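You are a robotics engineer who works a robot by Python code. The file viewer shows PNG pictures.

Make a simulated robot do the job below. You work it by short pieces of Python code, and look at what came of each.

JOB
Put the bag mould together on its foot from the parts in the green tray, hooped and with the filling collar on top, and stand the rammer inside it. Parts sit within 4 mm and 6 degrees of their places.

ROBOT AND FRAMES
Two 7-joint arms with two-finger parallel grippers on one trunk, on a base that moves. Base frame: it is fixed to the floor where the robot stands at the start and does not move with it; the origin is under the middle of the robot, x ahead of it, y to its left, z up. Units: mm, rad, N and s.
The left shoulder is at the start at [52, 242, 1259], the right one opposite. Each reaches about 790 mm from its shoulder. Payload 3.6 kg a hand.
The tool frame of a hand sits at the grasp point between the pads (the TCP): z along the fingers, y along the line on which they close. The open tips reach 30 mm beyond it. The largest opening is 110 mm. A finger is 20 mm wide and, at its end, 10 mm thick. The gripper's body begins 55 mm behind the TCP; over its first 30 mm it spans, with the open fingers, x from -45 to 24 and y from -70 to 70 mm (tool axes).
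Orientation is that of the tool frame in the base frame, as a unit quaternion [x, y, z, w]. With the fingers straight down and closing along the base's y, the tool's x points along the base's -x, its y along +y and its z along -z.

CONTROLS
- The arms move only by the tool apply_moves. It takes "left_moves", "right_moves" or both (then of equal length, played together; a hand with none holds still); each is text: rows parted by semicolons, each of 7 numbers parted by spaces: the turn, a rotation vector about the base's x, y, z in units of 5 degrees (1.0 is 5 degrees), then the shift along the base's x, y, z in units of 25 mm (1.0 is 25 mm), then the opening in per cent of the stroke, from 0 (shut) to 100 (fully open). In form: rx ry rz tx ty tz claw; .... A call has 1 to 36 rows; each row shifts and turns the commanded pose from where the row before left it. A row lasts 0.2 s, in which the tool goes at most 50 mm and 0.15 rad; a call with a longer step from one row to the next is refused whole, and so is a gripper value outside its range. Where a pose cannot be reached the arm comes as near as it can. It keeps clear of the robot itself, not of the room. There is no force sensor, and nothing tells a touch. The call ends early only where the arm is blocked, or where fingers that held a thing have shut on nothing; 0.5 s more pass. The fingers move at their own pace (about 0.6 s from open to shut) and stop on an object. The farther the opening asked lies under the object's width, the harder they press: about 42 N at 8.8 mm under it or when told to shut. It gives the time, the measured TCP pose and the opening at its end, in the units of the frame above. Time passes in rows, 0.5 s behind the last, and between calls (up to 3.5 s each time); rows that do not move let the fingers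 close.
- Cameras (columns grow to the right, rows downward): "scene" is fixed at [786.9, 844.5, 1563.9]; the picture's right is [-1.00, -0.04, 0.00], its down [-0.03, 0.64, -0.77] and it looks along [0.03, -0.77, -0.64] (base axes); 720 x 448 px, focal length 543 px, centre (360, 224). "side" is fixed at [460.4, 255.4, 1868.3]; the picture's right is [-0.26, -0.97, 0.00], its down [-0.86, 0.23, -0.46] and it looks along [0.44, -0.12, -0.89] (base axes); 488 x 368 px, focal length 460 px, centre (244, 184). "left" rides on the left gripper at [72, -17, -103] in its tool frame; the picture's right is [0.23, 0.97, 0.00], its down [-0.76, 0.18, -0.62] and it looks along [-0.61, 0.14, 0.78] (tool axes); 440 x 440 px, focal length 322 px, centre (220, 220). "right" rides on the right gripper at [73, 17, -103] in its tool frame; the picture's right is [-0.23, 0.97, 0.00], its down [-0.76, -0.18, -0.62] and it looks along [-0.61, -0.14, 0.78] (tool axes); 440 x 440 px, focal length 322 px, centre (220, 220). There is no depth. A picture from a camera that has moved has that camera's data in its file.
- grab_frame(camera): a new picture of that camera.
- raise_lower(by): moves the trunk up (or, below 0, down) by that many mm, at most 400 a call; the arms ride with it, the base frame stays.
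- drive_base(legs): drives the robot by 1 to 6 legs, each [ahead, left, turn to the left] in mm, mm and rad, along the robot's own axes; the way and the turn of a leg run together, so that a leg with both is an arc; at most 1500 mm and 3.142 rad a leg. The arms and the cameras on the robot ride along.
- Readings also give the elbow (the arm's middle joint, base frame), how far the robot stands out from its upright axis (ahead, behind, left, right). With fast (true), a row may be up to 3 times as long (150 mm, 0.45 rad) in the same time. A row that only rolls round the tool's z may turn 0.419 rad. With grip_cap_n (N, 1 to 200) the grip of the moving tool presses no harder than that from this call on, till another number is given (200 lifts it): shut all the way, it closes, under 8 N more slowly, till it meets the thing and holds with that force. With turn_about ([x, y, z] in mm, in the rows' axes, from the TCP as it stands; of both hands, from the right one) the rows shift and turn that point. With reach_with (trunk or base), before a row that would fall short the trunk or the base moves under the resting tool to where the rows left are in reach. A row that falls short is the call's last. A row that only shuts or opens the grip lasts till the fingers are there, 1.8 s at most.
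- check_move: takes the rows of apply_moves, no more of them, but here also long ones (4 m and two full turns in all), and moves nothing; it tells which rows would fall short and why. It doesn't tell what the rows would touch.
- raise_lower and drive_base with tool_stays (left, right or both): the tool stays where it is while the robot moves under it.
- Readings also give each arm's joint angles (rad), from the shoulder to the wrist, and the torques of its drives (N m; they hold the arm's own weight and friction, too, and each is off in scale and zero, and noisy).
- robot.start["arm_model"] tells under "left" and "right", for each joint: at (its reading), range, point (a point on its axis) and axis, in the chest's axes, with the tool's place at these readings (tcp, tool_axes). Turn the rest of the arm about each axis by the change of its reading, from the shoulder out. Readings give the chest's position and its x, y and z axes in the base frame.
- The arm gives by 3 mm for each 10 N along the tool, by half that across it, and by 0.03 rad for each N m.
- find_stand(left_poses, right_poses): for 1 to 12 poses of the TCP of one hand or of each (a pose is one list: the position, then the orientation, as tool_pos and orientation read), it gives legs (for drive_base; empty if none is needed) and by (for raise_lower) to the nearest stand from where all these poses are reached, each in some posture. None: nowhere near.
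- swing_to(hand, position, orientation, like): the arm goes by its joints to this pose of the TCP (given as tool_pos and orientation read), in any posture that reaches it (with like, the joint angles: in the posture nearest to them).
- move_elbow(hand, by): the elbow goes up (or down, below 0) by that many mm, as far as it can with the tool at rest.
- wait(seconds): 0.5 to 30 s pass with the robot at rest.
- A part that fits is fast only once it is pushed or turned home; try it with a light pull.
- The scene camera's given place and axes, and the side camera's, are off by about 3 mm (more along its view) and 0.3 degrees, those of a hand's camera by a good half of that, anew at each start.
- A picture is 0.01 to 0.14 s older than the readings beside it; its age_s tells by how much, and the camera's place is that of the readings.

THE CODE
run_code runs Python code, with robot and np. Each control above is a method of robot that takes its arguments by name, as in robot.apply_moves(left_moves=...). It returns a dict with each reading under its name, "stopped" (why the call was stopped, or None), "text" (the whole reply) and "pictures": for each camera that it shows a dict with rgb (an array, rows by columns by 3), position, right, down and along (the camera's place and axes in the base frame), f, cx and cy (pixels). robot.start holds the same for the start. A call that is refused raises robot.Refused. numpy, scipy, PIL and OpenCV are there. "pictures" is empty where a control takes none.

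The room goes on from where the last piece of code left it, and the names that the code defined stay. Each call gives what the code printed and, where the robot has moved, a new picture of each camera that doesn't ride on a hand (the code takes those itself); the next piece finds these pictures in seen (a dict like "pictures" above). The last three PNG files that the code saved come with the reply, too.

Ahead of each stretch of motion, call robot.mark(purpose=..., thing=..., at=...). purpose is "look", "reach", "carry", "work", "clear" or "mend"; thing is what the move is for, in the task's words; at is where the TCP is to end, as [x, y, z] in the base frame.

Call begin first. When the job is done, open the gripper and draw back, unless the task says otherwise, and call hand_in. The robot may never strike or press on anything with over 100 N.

Request:
begin()

```text
The code runs in /workdir/runs/start0.
time_s: 0.0
left_tool_pos: [466.5, 223.2, 1111.0]
left_orientation: [0.0, 1.0, 0.0, 0.0]
left_opening: 109.9
left_joint angles: [1.635, 0.806, -1.398, 1.812, 2.33, -2.138, 1.745]
left_joint torques: [18.91, -0.25, 9.87, 1.51, 0.12, -0.08, -0.16]
left_elbow: [289.0, 448.1, 1259.0]
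right_tool_pos: [431.5, -149.0, 1152.6]
right_orientation: [0.0, 1.0, 0.0, -0.001]
right_opening: 109.9
right_joint angles: [2.032, 0.651, -1.756, 1.887, -1.862, 1.847, -2.524]
right_joint torques: [13.31, 0.15, 5.36, -2.09, -0.01, 0.21, -0.1]
right_elbow: [300.9, -409.4, 1350.6]
trunk travel left (down, up): [-374.0, 389.0]
robot x, y, heading: [-2.3, 0.3, 0.0]
stands out: [521.0, 303.0, 516.0, 473.0]
chest position: [32.9, 1.1, 1260.1]
chest axes: [[0.9959, 0.0, -0.09], [0.0, 1.0, 0.0], [0.09, 0.0, 0.9959]]
at 0 s; pictures: scene, side
```

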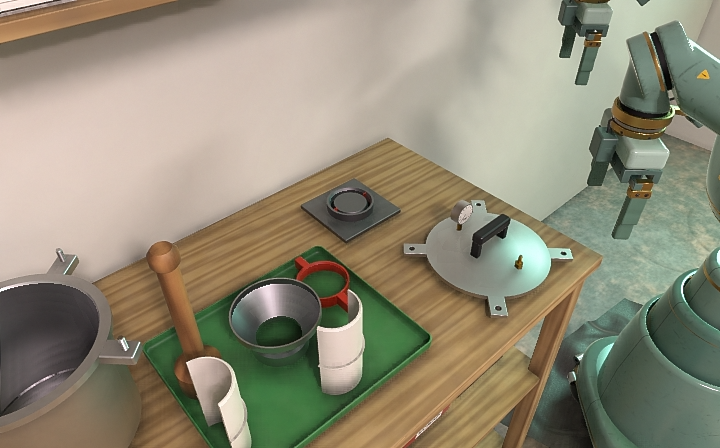

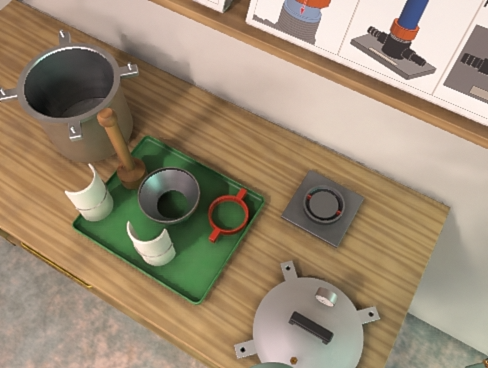

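```python
from PIL import Image
import cv2, json
print(robot.start.keys())
for k,v in robot.start['pictures'].items():
    print(k,{a:b for a,b in v.items() if a!='rgb'})
print(robot.start['arm_model'])
print(robot.start['text'])
P0=robot.start['pictures']
def crop(p,box,s,name):
    im=Image.fromarray(p['rgb'].astype(np.uint8)).crop(box)
    im=im.resize((int(im.width*s),int(im.height*s)),Image.BICUBIC); im.save(name)
crop(P0['scene'],(130,160,450,448),4,'a.png')
crop(P0['side'],(50,90,380,320),4,'b.png')
```

```text
dict_keys(['stopped', 'text', 'time_s', 'left_tool_pos', 'left_orientation', 'left_opening', 'left_joint angles', 'left_joint torques', 'left_elbow', 'right_tool_pos', 'right_orientation', 'right_opening', 'right_joint angles', 'right_joint torques', 'right_elbow', 'trunk travel left (down, up)', 'robot x, y, heading', 'stands out', 'chest position', 'chest axes', 'pictures', 'arm_model'])
scene {'position': array([ 786.9,  844.5, 1563.9]), 'right': array([-0.9992, -0.0405,  0.    ]), 'down': array([-0.0259,  0.6402, -0.7678]), 'along': array([ 0.0311, -0.7671, -0.6407]), 'f': 542.9, 'cx': 360.0, 'cy': 224.0, 'age_s': 0.082}
right {'position': array([ 359.4, -132.2, 1258.8]), 'right': array([0.2271, 0.9739, 0.0016]), 'down': array([ 0.7613, -0.1786,  0.6235]), 'along': array([ 0.6074, -0.1404, -0.7819]), 'f': 321.5, 'cx': 220.0, 'cy': 220.0, 'age_s': 0.016}
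left {'position': array([ 394. ,  206.1, 1216.2]), 'right': array([-2.293e-01,  9.734e-01, -6.000e-04]), 'down': array([0.7612, 0.1798, 0.6231]), 'along': array([ 0.6066,  0.1425, -0.7822]), 'f': 321.5, 'cx': 220.0, 'cy': 220.0, 'age_s': 0.029}
side {'position': array([ 460.4,  255.4, 1868.3]), 'right': array([-0.2593, -0.9658,  0.    ]), 'down': array([-0.859 ,  0.2307, -0.457 ]), 'along': array([ 0.4414, -0.1185, -0.8894]), 'f': 460.2, 'cx': 244.0, 'cy': 184.0, 'age_s': 0.044}
{'left': {'at': [1.63485, 0.80652, -1.39818, 1.8113, 2.32984, -2.13873, 1.74515], 'range': [[-1.15192, 2.96706], [-0.40143, 2.56563], [-2.56563, 2.56563], [0.03491, 2.51327], [-2.86234, 2.86234], [-2.86234, 2.86234], [-3.00197, 3.00197]], 'point': [[19.3, 173.6, 0.2], [19.3, 241.7, 0.2], [84.0, 309.2, 4.4], [255.2, 447.0, 20.5], [326.9, 385.9, 41.7], [427.6, 222.5, 81.0], [432.6, 222.5, 26.2]], 'axis': [[0.0, -1.0, 0.0], [-0.0645, 0.0, 0.9979], [-0.6906, -0.7219, -0.0446], [0.1872, -0.1188, -0.9751], [-0.5141, 0.834, -0.2003], [-0.8946, 0.1495, 0.4212], [-0.0903, 0.0, 0.9959]], 'slides': [False, False, False, False, False, False, False], 'tcp': [444.8, 222.5, -108.3], 'tool_axes': [[-0.9959, -0.0008, -0.0902], [-0.0008, 1.0, -0.0001], [0.0903, 0.0, -0.9959]]}, 'right': {'at': [2.03104, 0.65083, -1.75493, 1.88722, -1.86192, 1.84586, -2.52357], 'range': [[-1.15192, 2.96706], [-0.40143, 2.56563], [-2.56563, 2.56563], [0.03491, 2.51327], [-2.86234, 2.86234], [-2.86234, 2.86234], [-3.00197, 3.00197]], 'point': [[19.3, -173.7, 0.2], [19.3, -241.8, 0.2], [86.0, -298.5, 33.3], [259.6, -408.0, 113.5], [318.3, -331.8, 122.9], [389.4, -149.3, 120.1], [394.3, -149.3, 65.4]], 'axis': [[0.0, -1.0, 0.0], [0.4447, 0.0, -0.8957], [0.7126, -0.6059, 0.3538], [-0.3378, 0.1457, 0.9299], [0.3627, 0.9318, -0.0142], [-0.4551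, 0.7056, -0.5432], [0.0895, -0.0001, -0.996]], 'slides': [False, False, False, False, False, False, False], 'tcp': [406.4, -149.3, -69.1], 'tool_axes': [[-0.996, -0.0001, -0.0895], [-0.0001, 1.0, -0.0001], [0.0895, -0.0001, -0.996]]}}
time_s: 0.0
left_tool_pos: [466.5, 223.2, 1111.0]
left_orientation: [0.0, 1.0, 0.0, 0.0]
left_opening: 109.9
left_joint angles: [1.635, 0.806, -1.398, 1.812, 2.33, -2.138, 1.745]
left_joint torques: [18.91, -0.25, 9.87, 1.51, 0.12, -0.08, -0.16]
left_elbow: [289.0, 448.1, 1259.0]
right_tool_pos: [431.5, -149.0, 1152.6]
right_orientation: [0.0, 1.0, 0.0, -0.001]
right_opening: 109.9
right_joint angles: [2.032, 0.651, -1.756, 1.887, -1.862, 1.847, -2.524]
right_joint torques: [13.31, 0.15, 5.36, -2.09, -0.01, 0.21, -0.1]
right_elbow: [300.9, -409.4, 1350.6]
trunk travel left (down, up): [-374.0, 389.0]
robot x, y, heading: [-2.3, 0.3, 0.0]
stands out: [521.0, 303.0, 516.0, 473.0]
chest position: [32.9, 1.1, 1260.1]
chest axes: [[0.9959, 0.0, -0.09], [0.0, 1.0, 0.0], [0.09, 0.0, 0.9959]]
at 0 s; pictures: a.png, b.png
```

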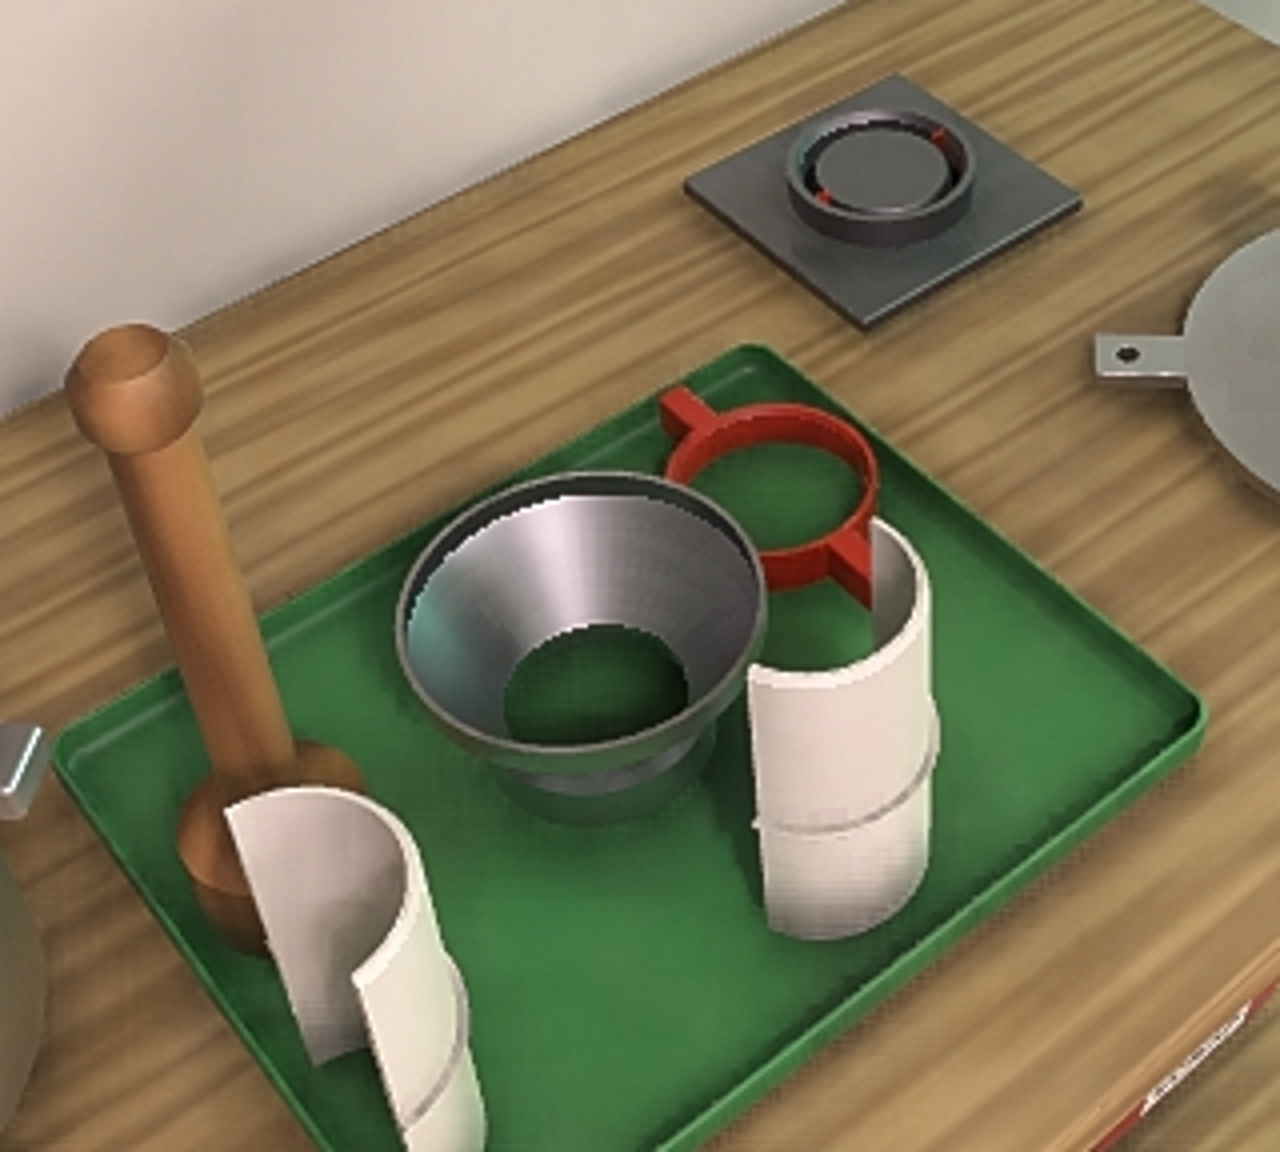

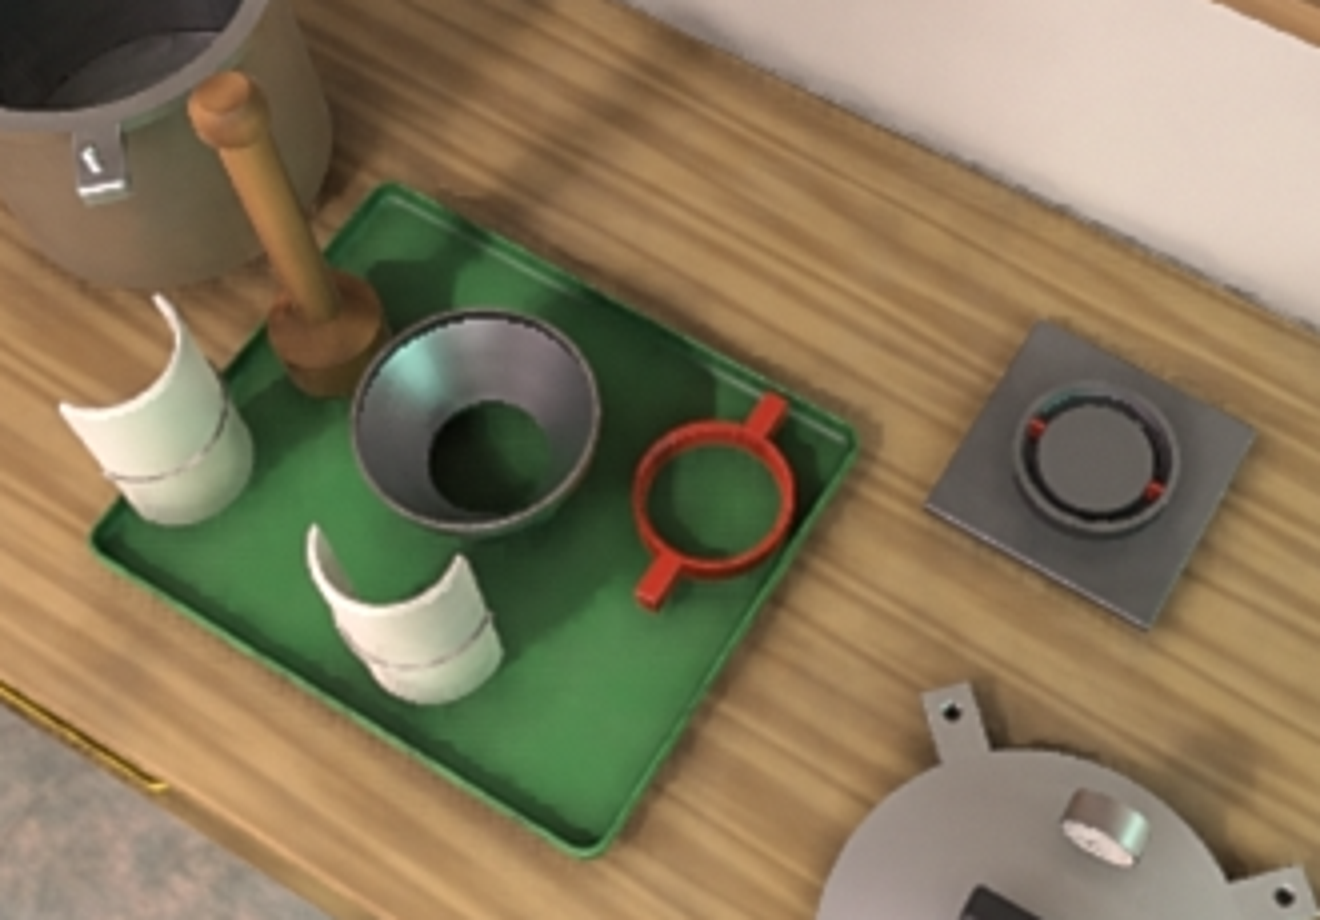

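```python
crop(P0['left'],(0,0,440,440),2.5,'a.png')
crop(P0['right'],(0,0,440,440),2.5,'b.png')
crop(P0['side'],(230,0,488,140),4,'c.png')
def ray(p,u,v):
    d=np.array(p['along'])+ (u-p['cx'])/p['f']*np.array(p['right'])+(v-p['cy'])/p['f']*np.array(p['down'])
    return np.array(p['position'],float), d/np.linalg.norm(d)
def proj(p,X):
    X=np.atleast_2d(X)-np.array(p['position'])
    z=X@np.array(p['along'])
    return np.stack([p['cx']+p['f']*(X@np.array(p['right']))/z,p['cy']+p['f']*(X@np.array(p['down']))/z],-1)
def tri(*obs):
    A=np.zeros((3,3));b=np.zeros(3)
    rs=[ray(*o) for o in obs]
    for o,d in rs:
        M=np.eye(3)-np.outer(d,d);A+=M;b+=M@o
    X=np.linalg.solve(A,b)
    return X.round(1),[round(float(np.linalg.norm(np.cross(X-o,d))),1) for o,d in rs]
def onz(p,u,v,z):
    o,d=ray(p,u,v);return o+d*(z-o[2])/d[2]
S=lambda x,y:(P0['scene'],130+x/4,160+y/4)
D=lambda x,y:(P0['side'],50+x/4,90+y/4)
for n,a,b in [('foot c1',(685,186),(1040,322)),('foot c2',(897,73),(1256,430)),('foot c3',(1082,202),(1147,626)),('foot c4',(866,322),(926,506)),('foot ctr',(881,170),(1096,458)),
 ('key1',(824,198),(1037,427)),('key2',(939,135),(1155,490)),
 ('shellA e1',(752,666),(314,525)),('shellA e2',(873,518),(461,556)),
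 ('shellB e1',(228,810),(158,296)),('shellB e2',(357,978),(63,407)),
 ('rammer top',(128,352),(222,92)),('collar c',(582,611),(477,420)),('hoop lug',(672,392),(778,396)),
 ('tray c',(750,345),(858,432)),('tray c2',(1205,710),(592,856)),('tray c3',(52,750),(388,183))]:
    print(n,tri(S(*a),D(*b)))
```

```text
foot c1 (array([948.4, -45.2, 866.3]), [3.0, 3.0])
foot c2 (array([ 842.3, -144.8,  871.4]), [3.0, 3.0])
foot c3 (array([742.7, -39.1, 867.7]), [4.3, 4.3])
foot c4 (array([847.4,  60.2, 868.4]), [3.0, 3.0])
foot ctr (array([845.6, -42.8, 881.8]), [3.0, 3.0])
key1 (array([872.8, -15.1, 884.3]), [2.9, 2.9])
key2 (array([816.1, -67.9, 886.2]), [2.5, 2.5])
shellA e1 (array([ 862.7,  388.4, 1008.8]), [2.9, 2.9])
shellA e2 (array([ 827.3,  320.1, 1007.9]), [3.1, 3.1])
shellB e1 (array([1017.9,  449.6, 1006.8]), [2.6, 2.6])
shellB e2 (array([ 964.4,  505. , 1006.5]), [2.4, 2.4])
rammer top (array([1043. ,  378.3, 1131.7]), [3.0, 3.0])
collar c (array([939.6, 301.6, 931.6]), [2.3, 2.3])
hoop lug (array([932.3, 127.6, 882.8]), [3.6, 3.6])
tray c (array([900.7,  86.7, 875.5]), [3.2, 3.2])
tray c2 (array([698.1, 293.9, 874.6]), [2.2, 2.2])
tray c3 (array([1151.4,  328. ,  870.7]), [3.2, 3.2])
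at 0 s; pictures: a.png, b.png, c.png
```

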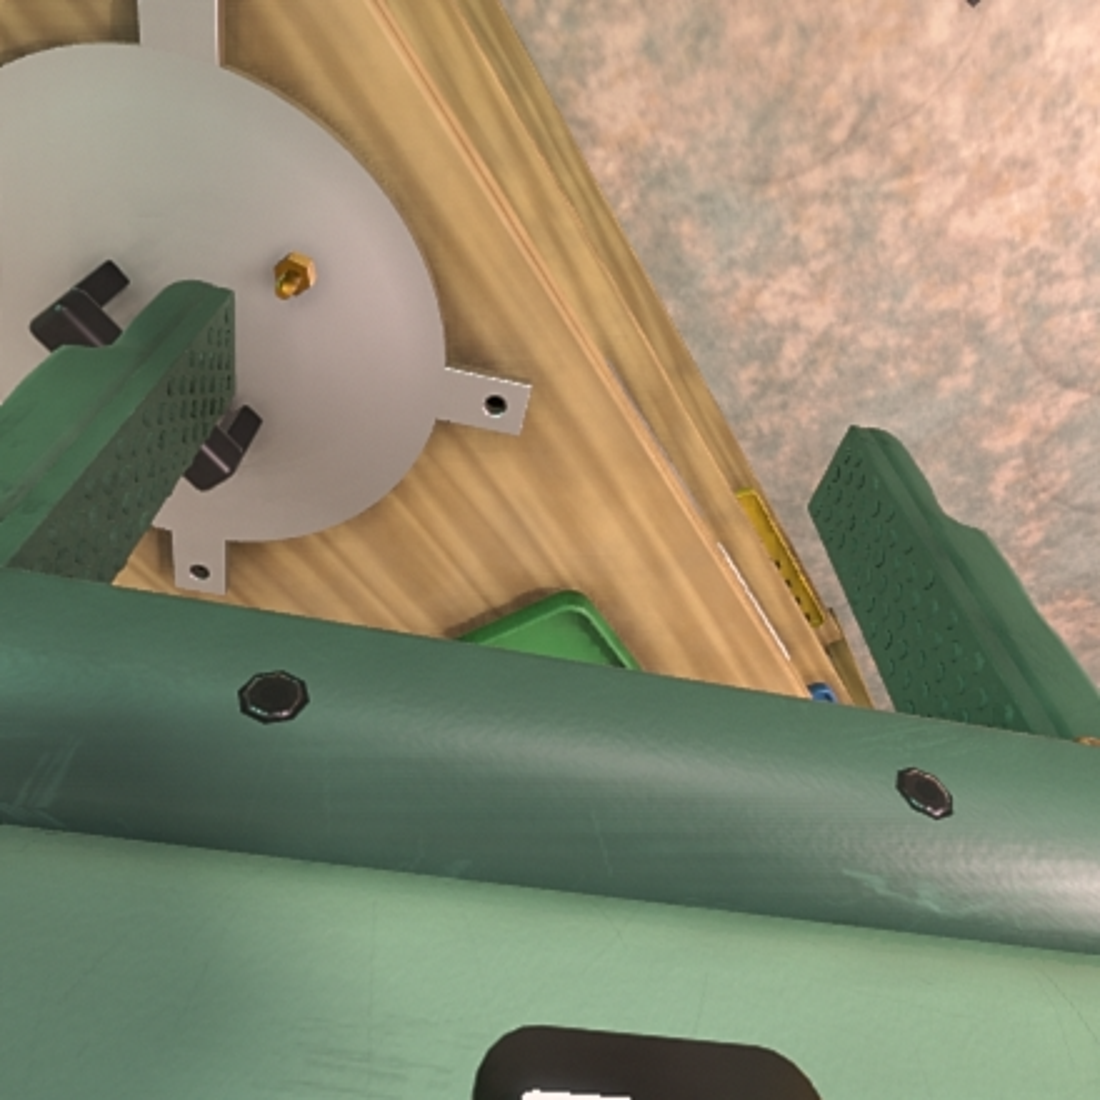

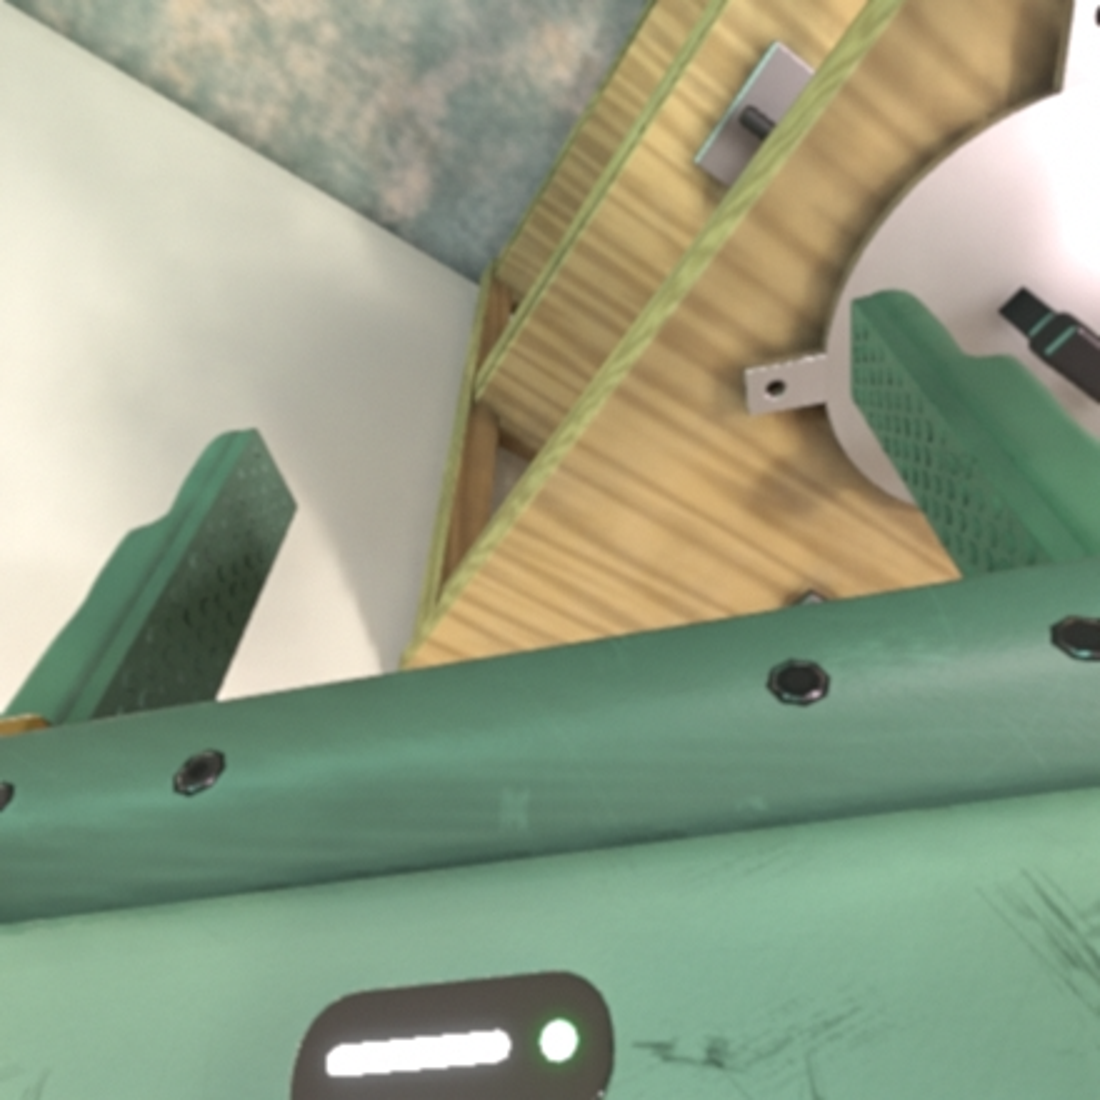

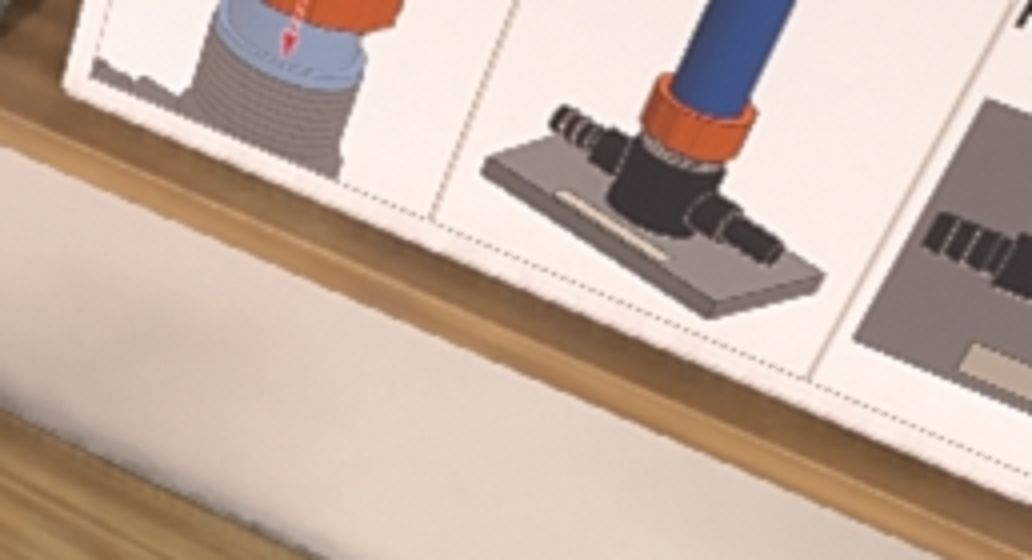

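```python
np.set_printoptions(suppress=True,precision=2,linewidth=160)
sc,sd=P0['scene'],P0['side']
zt=860
for n,p,u,v in [('corner front right',sc,601,258),('corner back right',sc,388,138),('front edge',sc,375,440),('back edge',sc,80,279),('back right',sd,450,206),('back edge',sd,20,0),('front edge',sd,0,229),('front edge',sd,210,368),('right edge',sd,385,366)]:
    print(n,onz(p,u,v,zt))
crop(sc,(380,170,620,340),5,'a.png')
crop(sd,(220,240,460,368),5,'b.png')
crop(sc,(0,0,720,448),2,'c.png')
```

```text
corner front right [363.73  83.17 860.  ]
corner back right [ 764.75 -336.1   860.  ]
front edge [781.83 462.48 860.  ]
back edge [1319.67  176.98  860.  ]
back right [ 774.94 -341.88  860.  ]
back edge [1760.32  625.46  860.  ]
front edge [994.6  704.59 860.  ]
front edge [570.54 297.81 860.  ]
right edge [481.35 -49.1  860.  ]
at 0 s; pictures: a.png, b.png, c.png
```

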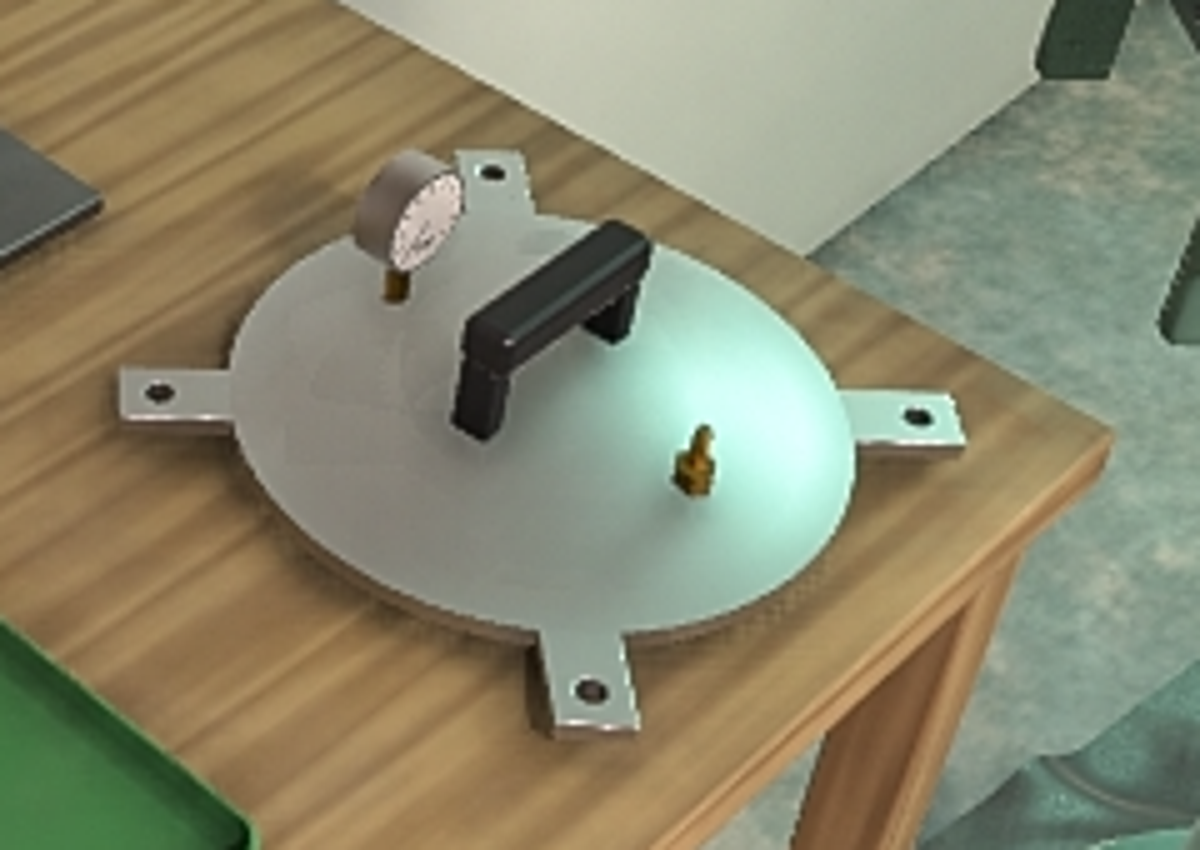

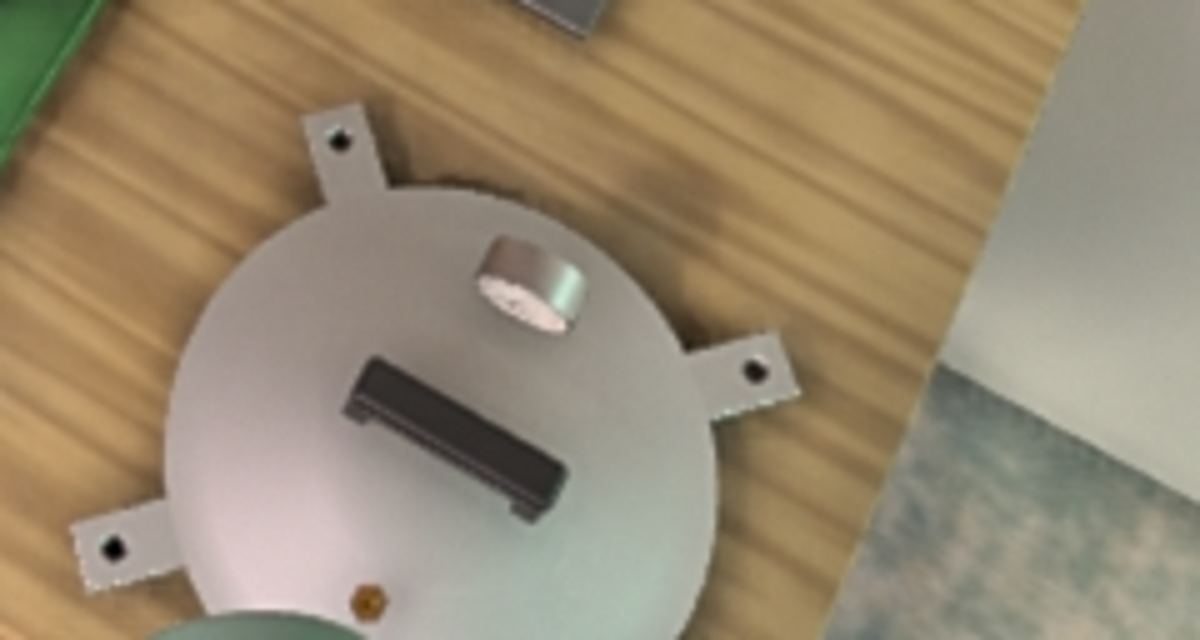

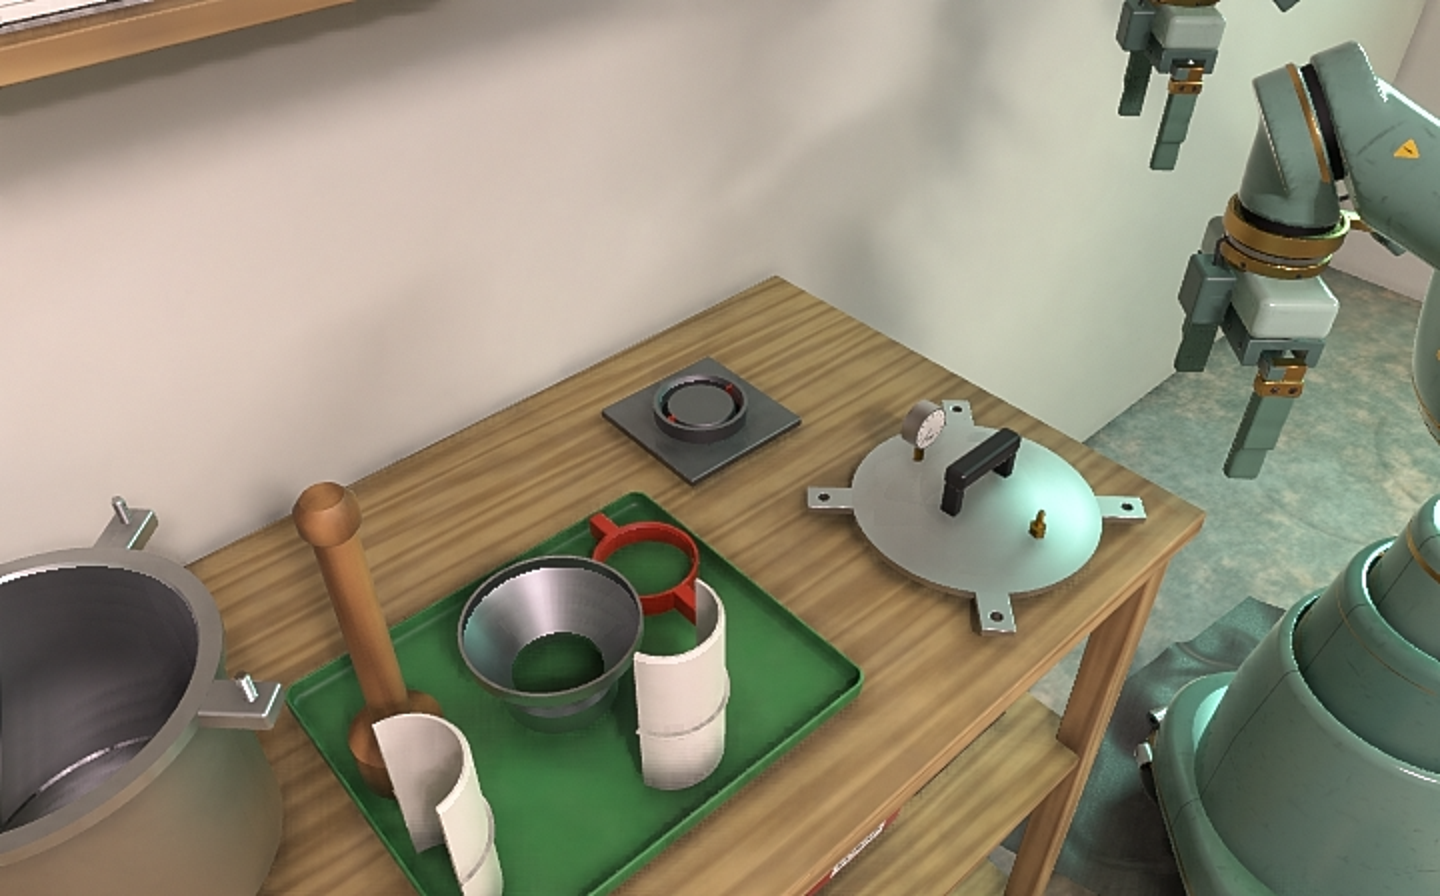

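```python
from scipy.spatial.transform import Rotation as Rot
from scipy.optimize import least_squares
def avg(cam,n=6):
    fs=[]
    for i in range(n):
        r=robot.grab_frame(camera=cam); p=r['pictures'][cam]; fs.append(p['rgb'].astype(float))
    p=dict(p); p['rgb']=np.mean(fs,0); p['cam']=cam; p['sd']=np.std(fs,0).mean(); p['r']={k:v for k,v in r.items() if k!='pictures'}
    return p
A0={c:avg(c) for c in ['scene','side','left','right']}
print({c:A0[c]['sd'] for c in A0}); print(A0['left']['r']['text'])
def plane(p,a,b):
    o,d1=ray(p,*a);_,d2=ray(p,*b);n=np.cross(d1,d2);n/=np.linalg.norm(n);return n,n@o
crop(A0['scene'],(0,0,200,70),6,'a.png')
crop(A0['side'],(130,0,488,160),4,'b.png')
crop(A0['scene'],(295,170,405,250),12,'c.png')
```

```text
{'scene': np.float64(0.6658674398790289), 'side': np.float64(0.670314293824601), 'left': np.float64(7.822235052785535), 'right': np.float64(4.670304269086388)}
taken
at 0 s; pictures: a.png, b.png, c.png
```

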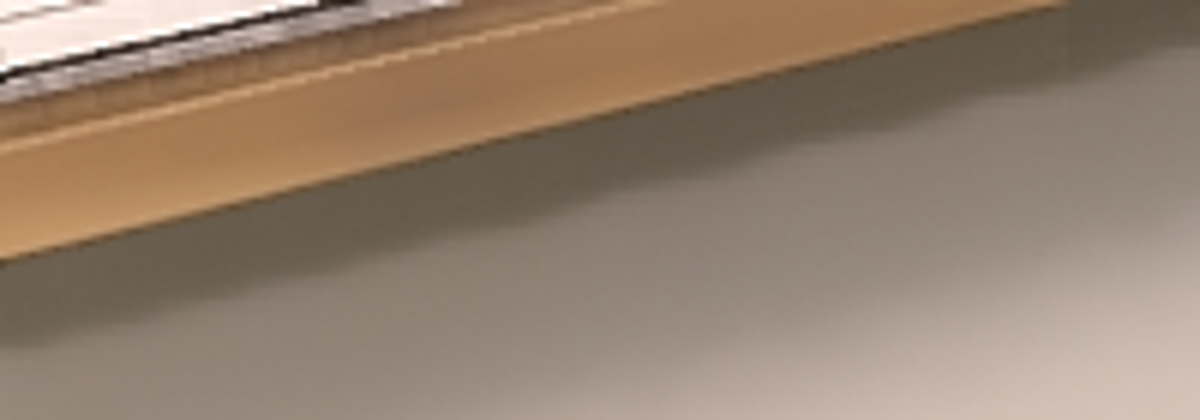

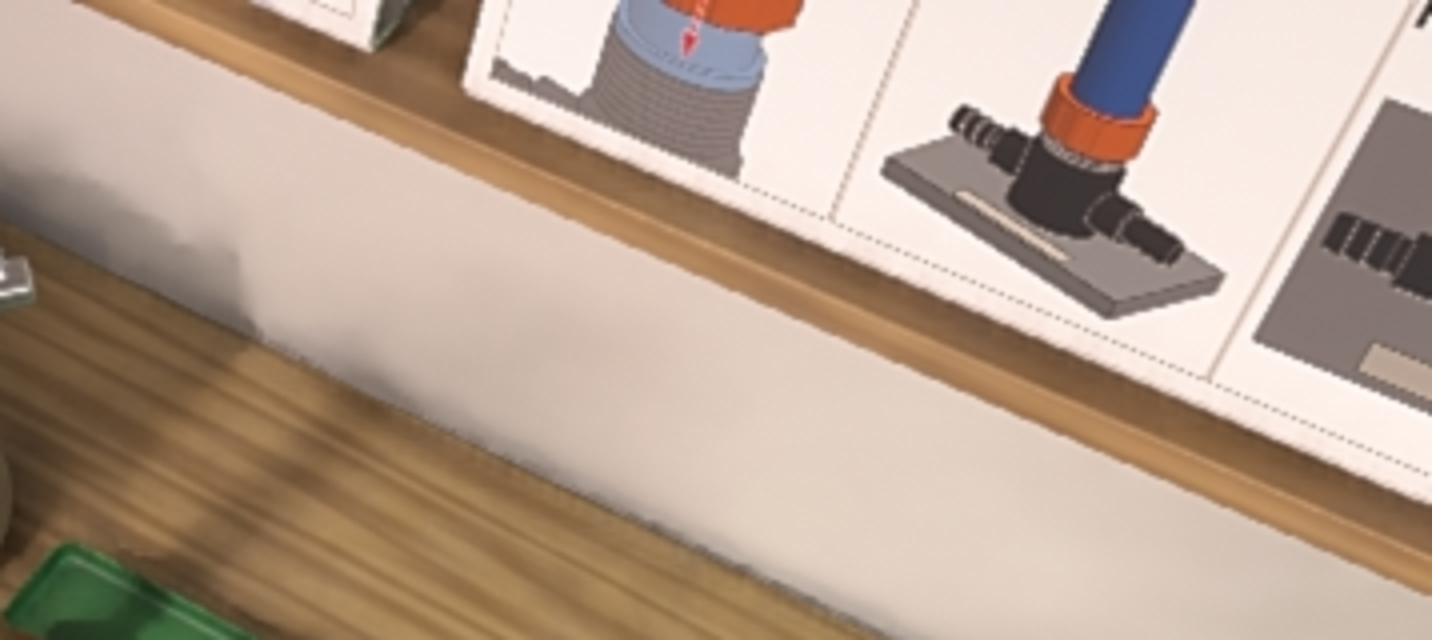

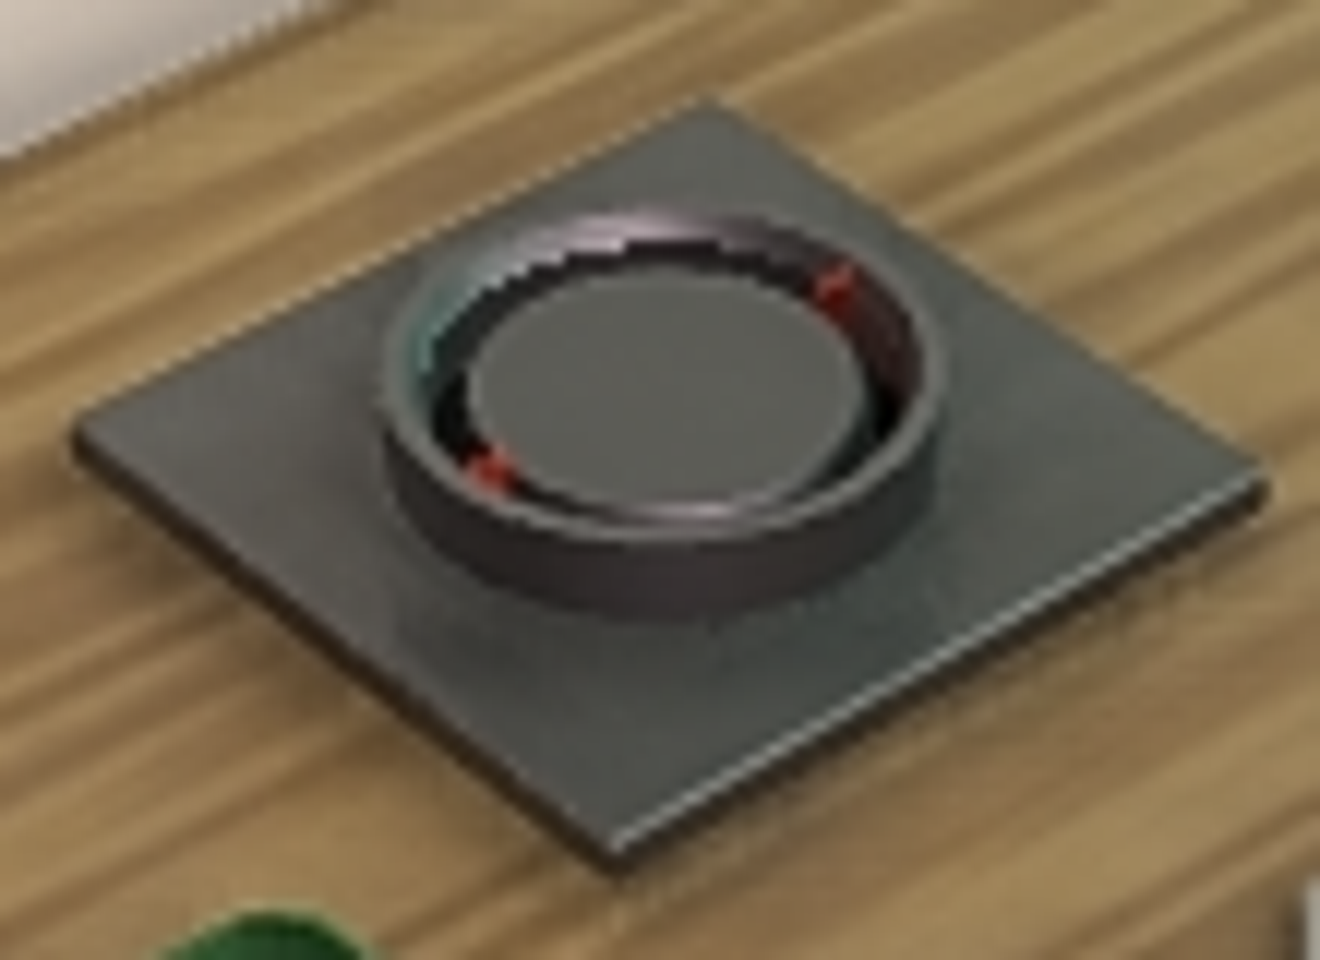

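```python
n1,d1=plane(sc,(0,43.7),(177.5,0.5)); n2,d2=plane(sd,(148.7,0),(488,149))
dirv=np.cross(n1,n2);dirv/=np.linalg.norm(dirv);print(dirv)
F=np.array([845.6,-42.8,880])
X=np.linalg.solve(np.array([n1,n2,[dirv[0],dirv[1],0]]),[d1,d2,dirv[:2]@F[:2]]);print('shelf edge nearest foot',X,np.linalg.norm((X-F)[:2]))
def dark(p,u,v,r=3):
    g=p['rgb'].astype(float).mean(2)
    for it in range(3):
        i0,j0=int(v),int(u);R=int(r+3)
        w=g[i0-R:i0+R+1,j0-R:j0+R+1]
        yy,xx=np.mgrid[i0-R:i0+R+1,j0-R:j0+R+1]+0.5
        rr=np.hypot(xx-u,yy-v)
        bg=np.median(w[(rr>r)&(rr<r+1.2)])
        ww=np.clip(bg*0.85-w,0,None)*(rr<r)
        u,v=(ww*xx).sum()/ww.sum(),(ww*yy).sum()/ww.sum()
    return u,v
for c in P0: P0[c]['cam']=c
Ls,Rs=P0['left'],P0['right']
sc,sd=A0['scene'],A0['side']
h={}
h['h1']=[(sc,*dark(sc,380+160/5,170+392/5,4)),(sd,*dark(sd,220+340/5,240+140/5,3.5)),(Ls,*dark(Ls,199/2.5,572/2.5,5.5))]
h['h2']=[(sc,*dark(sc,380+492/5,170+172/5,3.5)),(sd,*dark(sd,220+756/5,240+371/5,3.5)),(Rs,*dark(Rs,776/2.5,387/2.5,6))]
h['h4']=[(sc,*dark(sc,380+591/5,170+691/5,4.5)),(sd,*dark(sd,220+113/5,240+549/5,3.5)),(Ls,*dark(Ls,495/2.5,404/2.5,7))]
for k,v in h.items():
    print(k,[np.round(o[1:],2) for o in v],tri(*v),tri(*v[:2]))
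crop(A0['left'],(0,0,440,440),2.5,'a.png')
crop(A0['side'],(275,165,370,250),12,'b.png')
crop(A0['side'],(120,160,270,275),9,'c.png')
```

```text
[ 0.72  0.7  -0.01]
shelf edge nearest foot [ 806.31   -2.55 1362.64] 56.24243406478021
h1 [array([412.01, 248.7 ]), array([288.08, 268.44]), array([ 80.08, 228.63])] (array([722.1,  82.6, 871.5]), [2.9, 3.4, 1.2]) (array([722.2,  84.2, 873.3]), [3.0, 3.0])
h2 [array([478.67, 204.67]), array([371.04, 314.45]), array([310.29, 155.  ])] (array([580.3, -58.2, 871.3]), [3.9, 3.8, 1.7]) (array([580.4, -54.7, 875.2]), [3.4, 3.4])
h4 [array([498.37, 308.41]), array([242.84, 349.93]), array([198.37, 161.71])] (array([582.1, 224.3, 869.9]), [3.2, 3.6, 1.3]) (array([582.5, 225.8, 872.1]), [3.2, 3.2])
at 0 s; pictures: a.png, b.png, c.png
```

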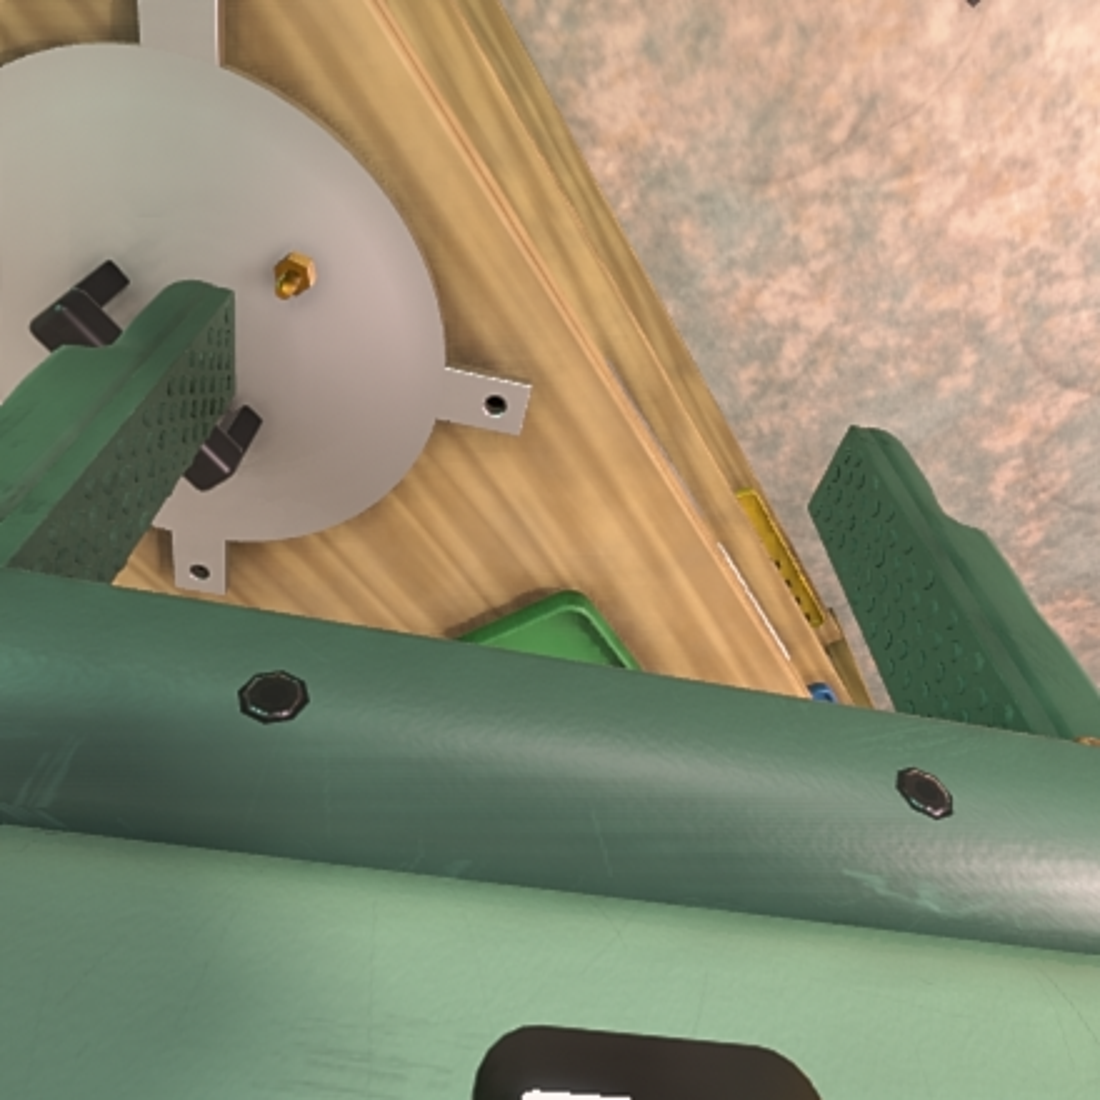

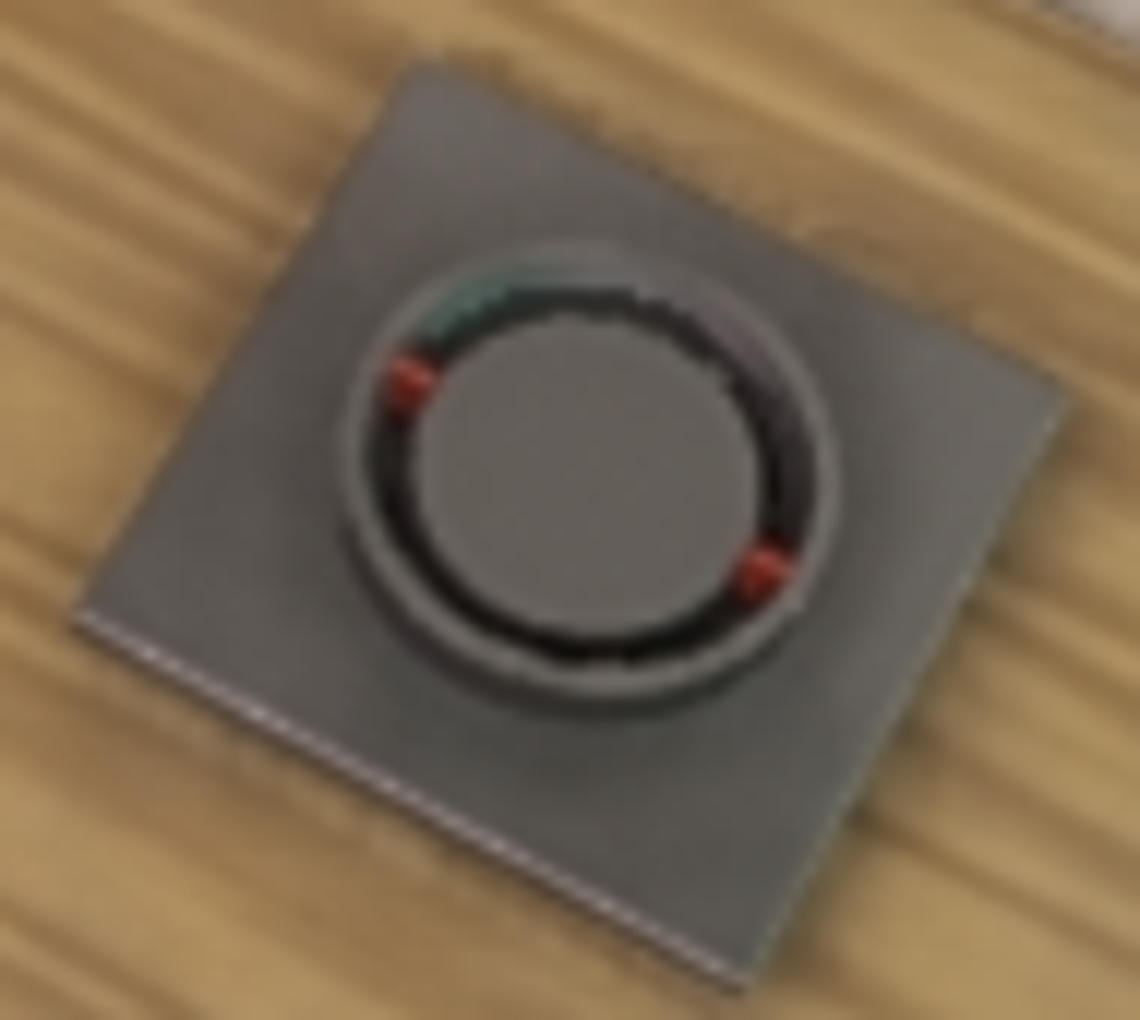

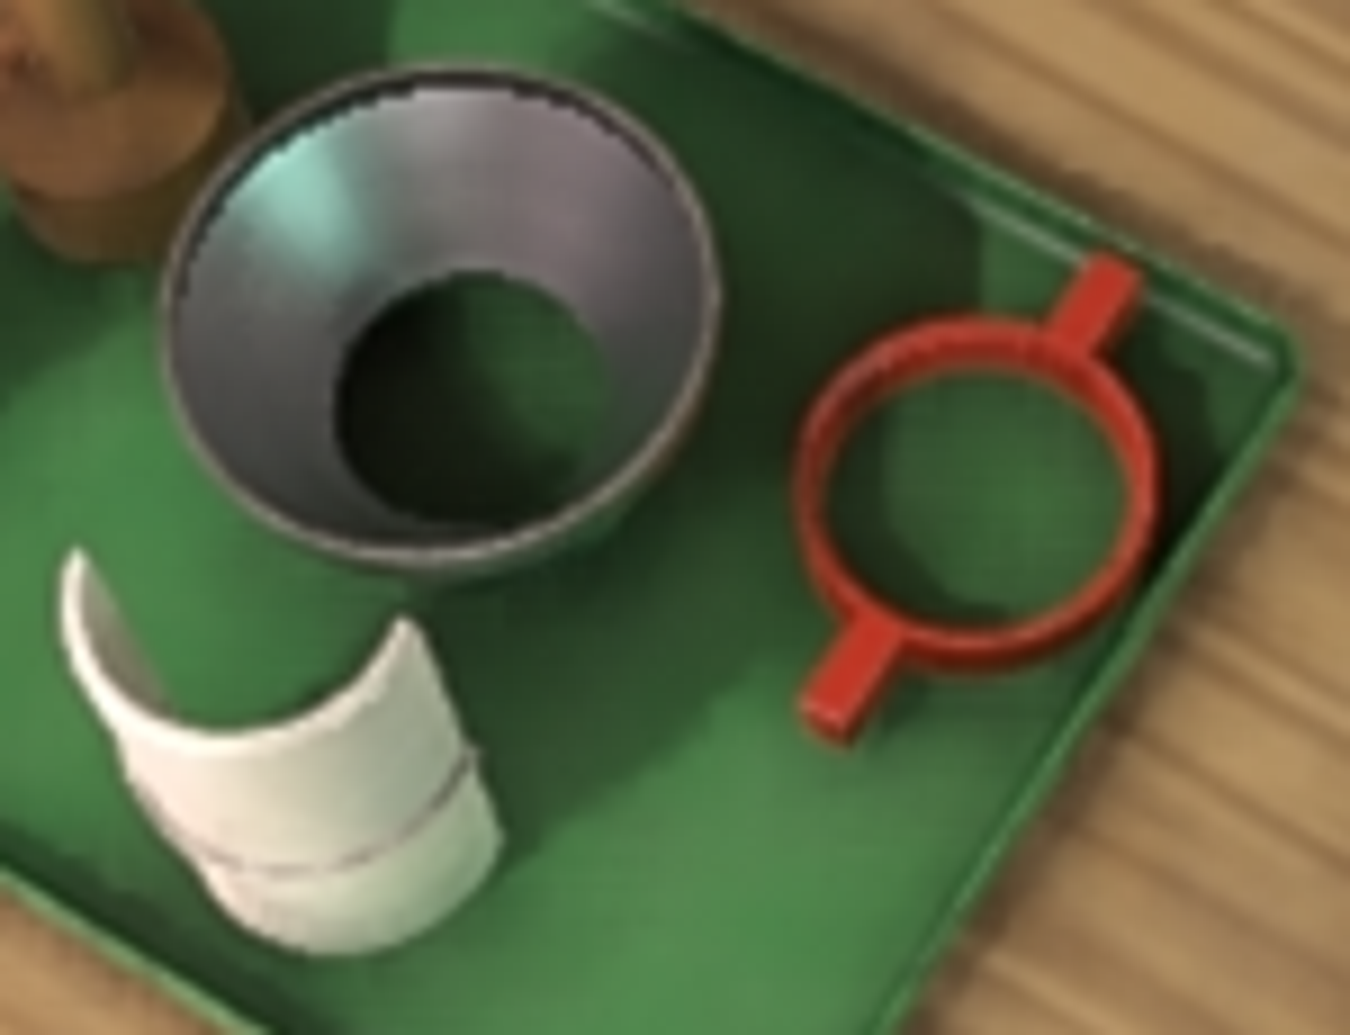

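```python
th=np.radians(-46.0)
N=np.array([np.cos(th),np.sin(th),0]);U=np.array([-np.sin(th),np.cos(th),0]);Z=np.array([0,0,1.])
def W(a,b,z): return a*N+b*U+z*Z
def T(X): X=np.array(X,float);return np.array([X@N,X@U,X[2]])
R0=Rot.from_quat([0,1,0,0])
def ori(yaw,tilt=0,roll=0):
    # yaw (deg) relative to table heading; tilt: fingers lean forward (along yaw dir); roll about tool z
    return Rot.from_euler('z',th+np.radians(yaw))*Rot.from_euler('y',-np.radians(tilt))*R0*Rot.from_euler('z',np.radians(roll))
def pose(X,R): return [float(x) for x in X]+[float(x) for x in R.as_quat()]
print(T(F))
def fs(**k):
    try:
        r=robot.find_stand(**k);return r['text'] if isinstance(r,dict) else r
    except robot.Refused as e: return str(e)
for hand in ['left','right']:
    print(hand,'foot down',fs(**{hand+'_poses':[pose(W(655,579,1020),ori(90)),pose(W(575,579,1020),ori(90)),pose(W(655,579,1060),ori(90))]}))
    print(hand,'foot+tray',fs(**{hand+'_poses':[pose(W(655,579,1020),ori(90)),pose(W(575,579,1020),ori(90)),pose(W(655,579,1060),ori(90)),pose(W(290,850,1010),ori(90)),pose(W(340,1005,1010),ori(0))]}))
```

```text
[618.19 578.54 880.  ]
left foot down legs: [[300.0, -300.0, 0.0], [0.0, 0.0, -0.262]]
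by: 0.0
left foot+tray legs: [[300.0, 375.0, 0.0], [0.0, 0.0, -1.571]]
by: -100.0
right foot down legs: [[300.0, 375.0, 0.0], [0.0, 0.0, 0.524]]
by: 0.0
right foot+tray legs: [[375.0, 450.0, 0.0], [0.0, 0.0, 0.262]]
by: -100.0
at 0 s; pictures: scene, side
```

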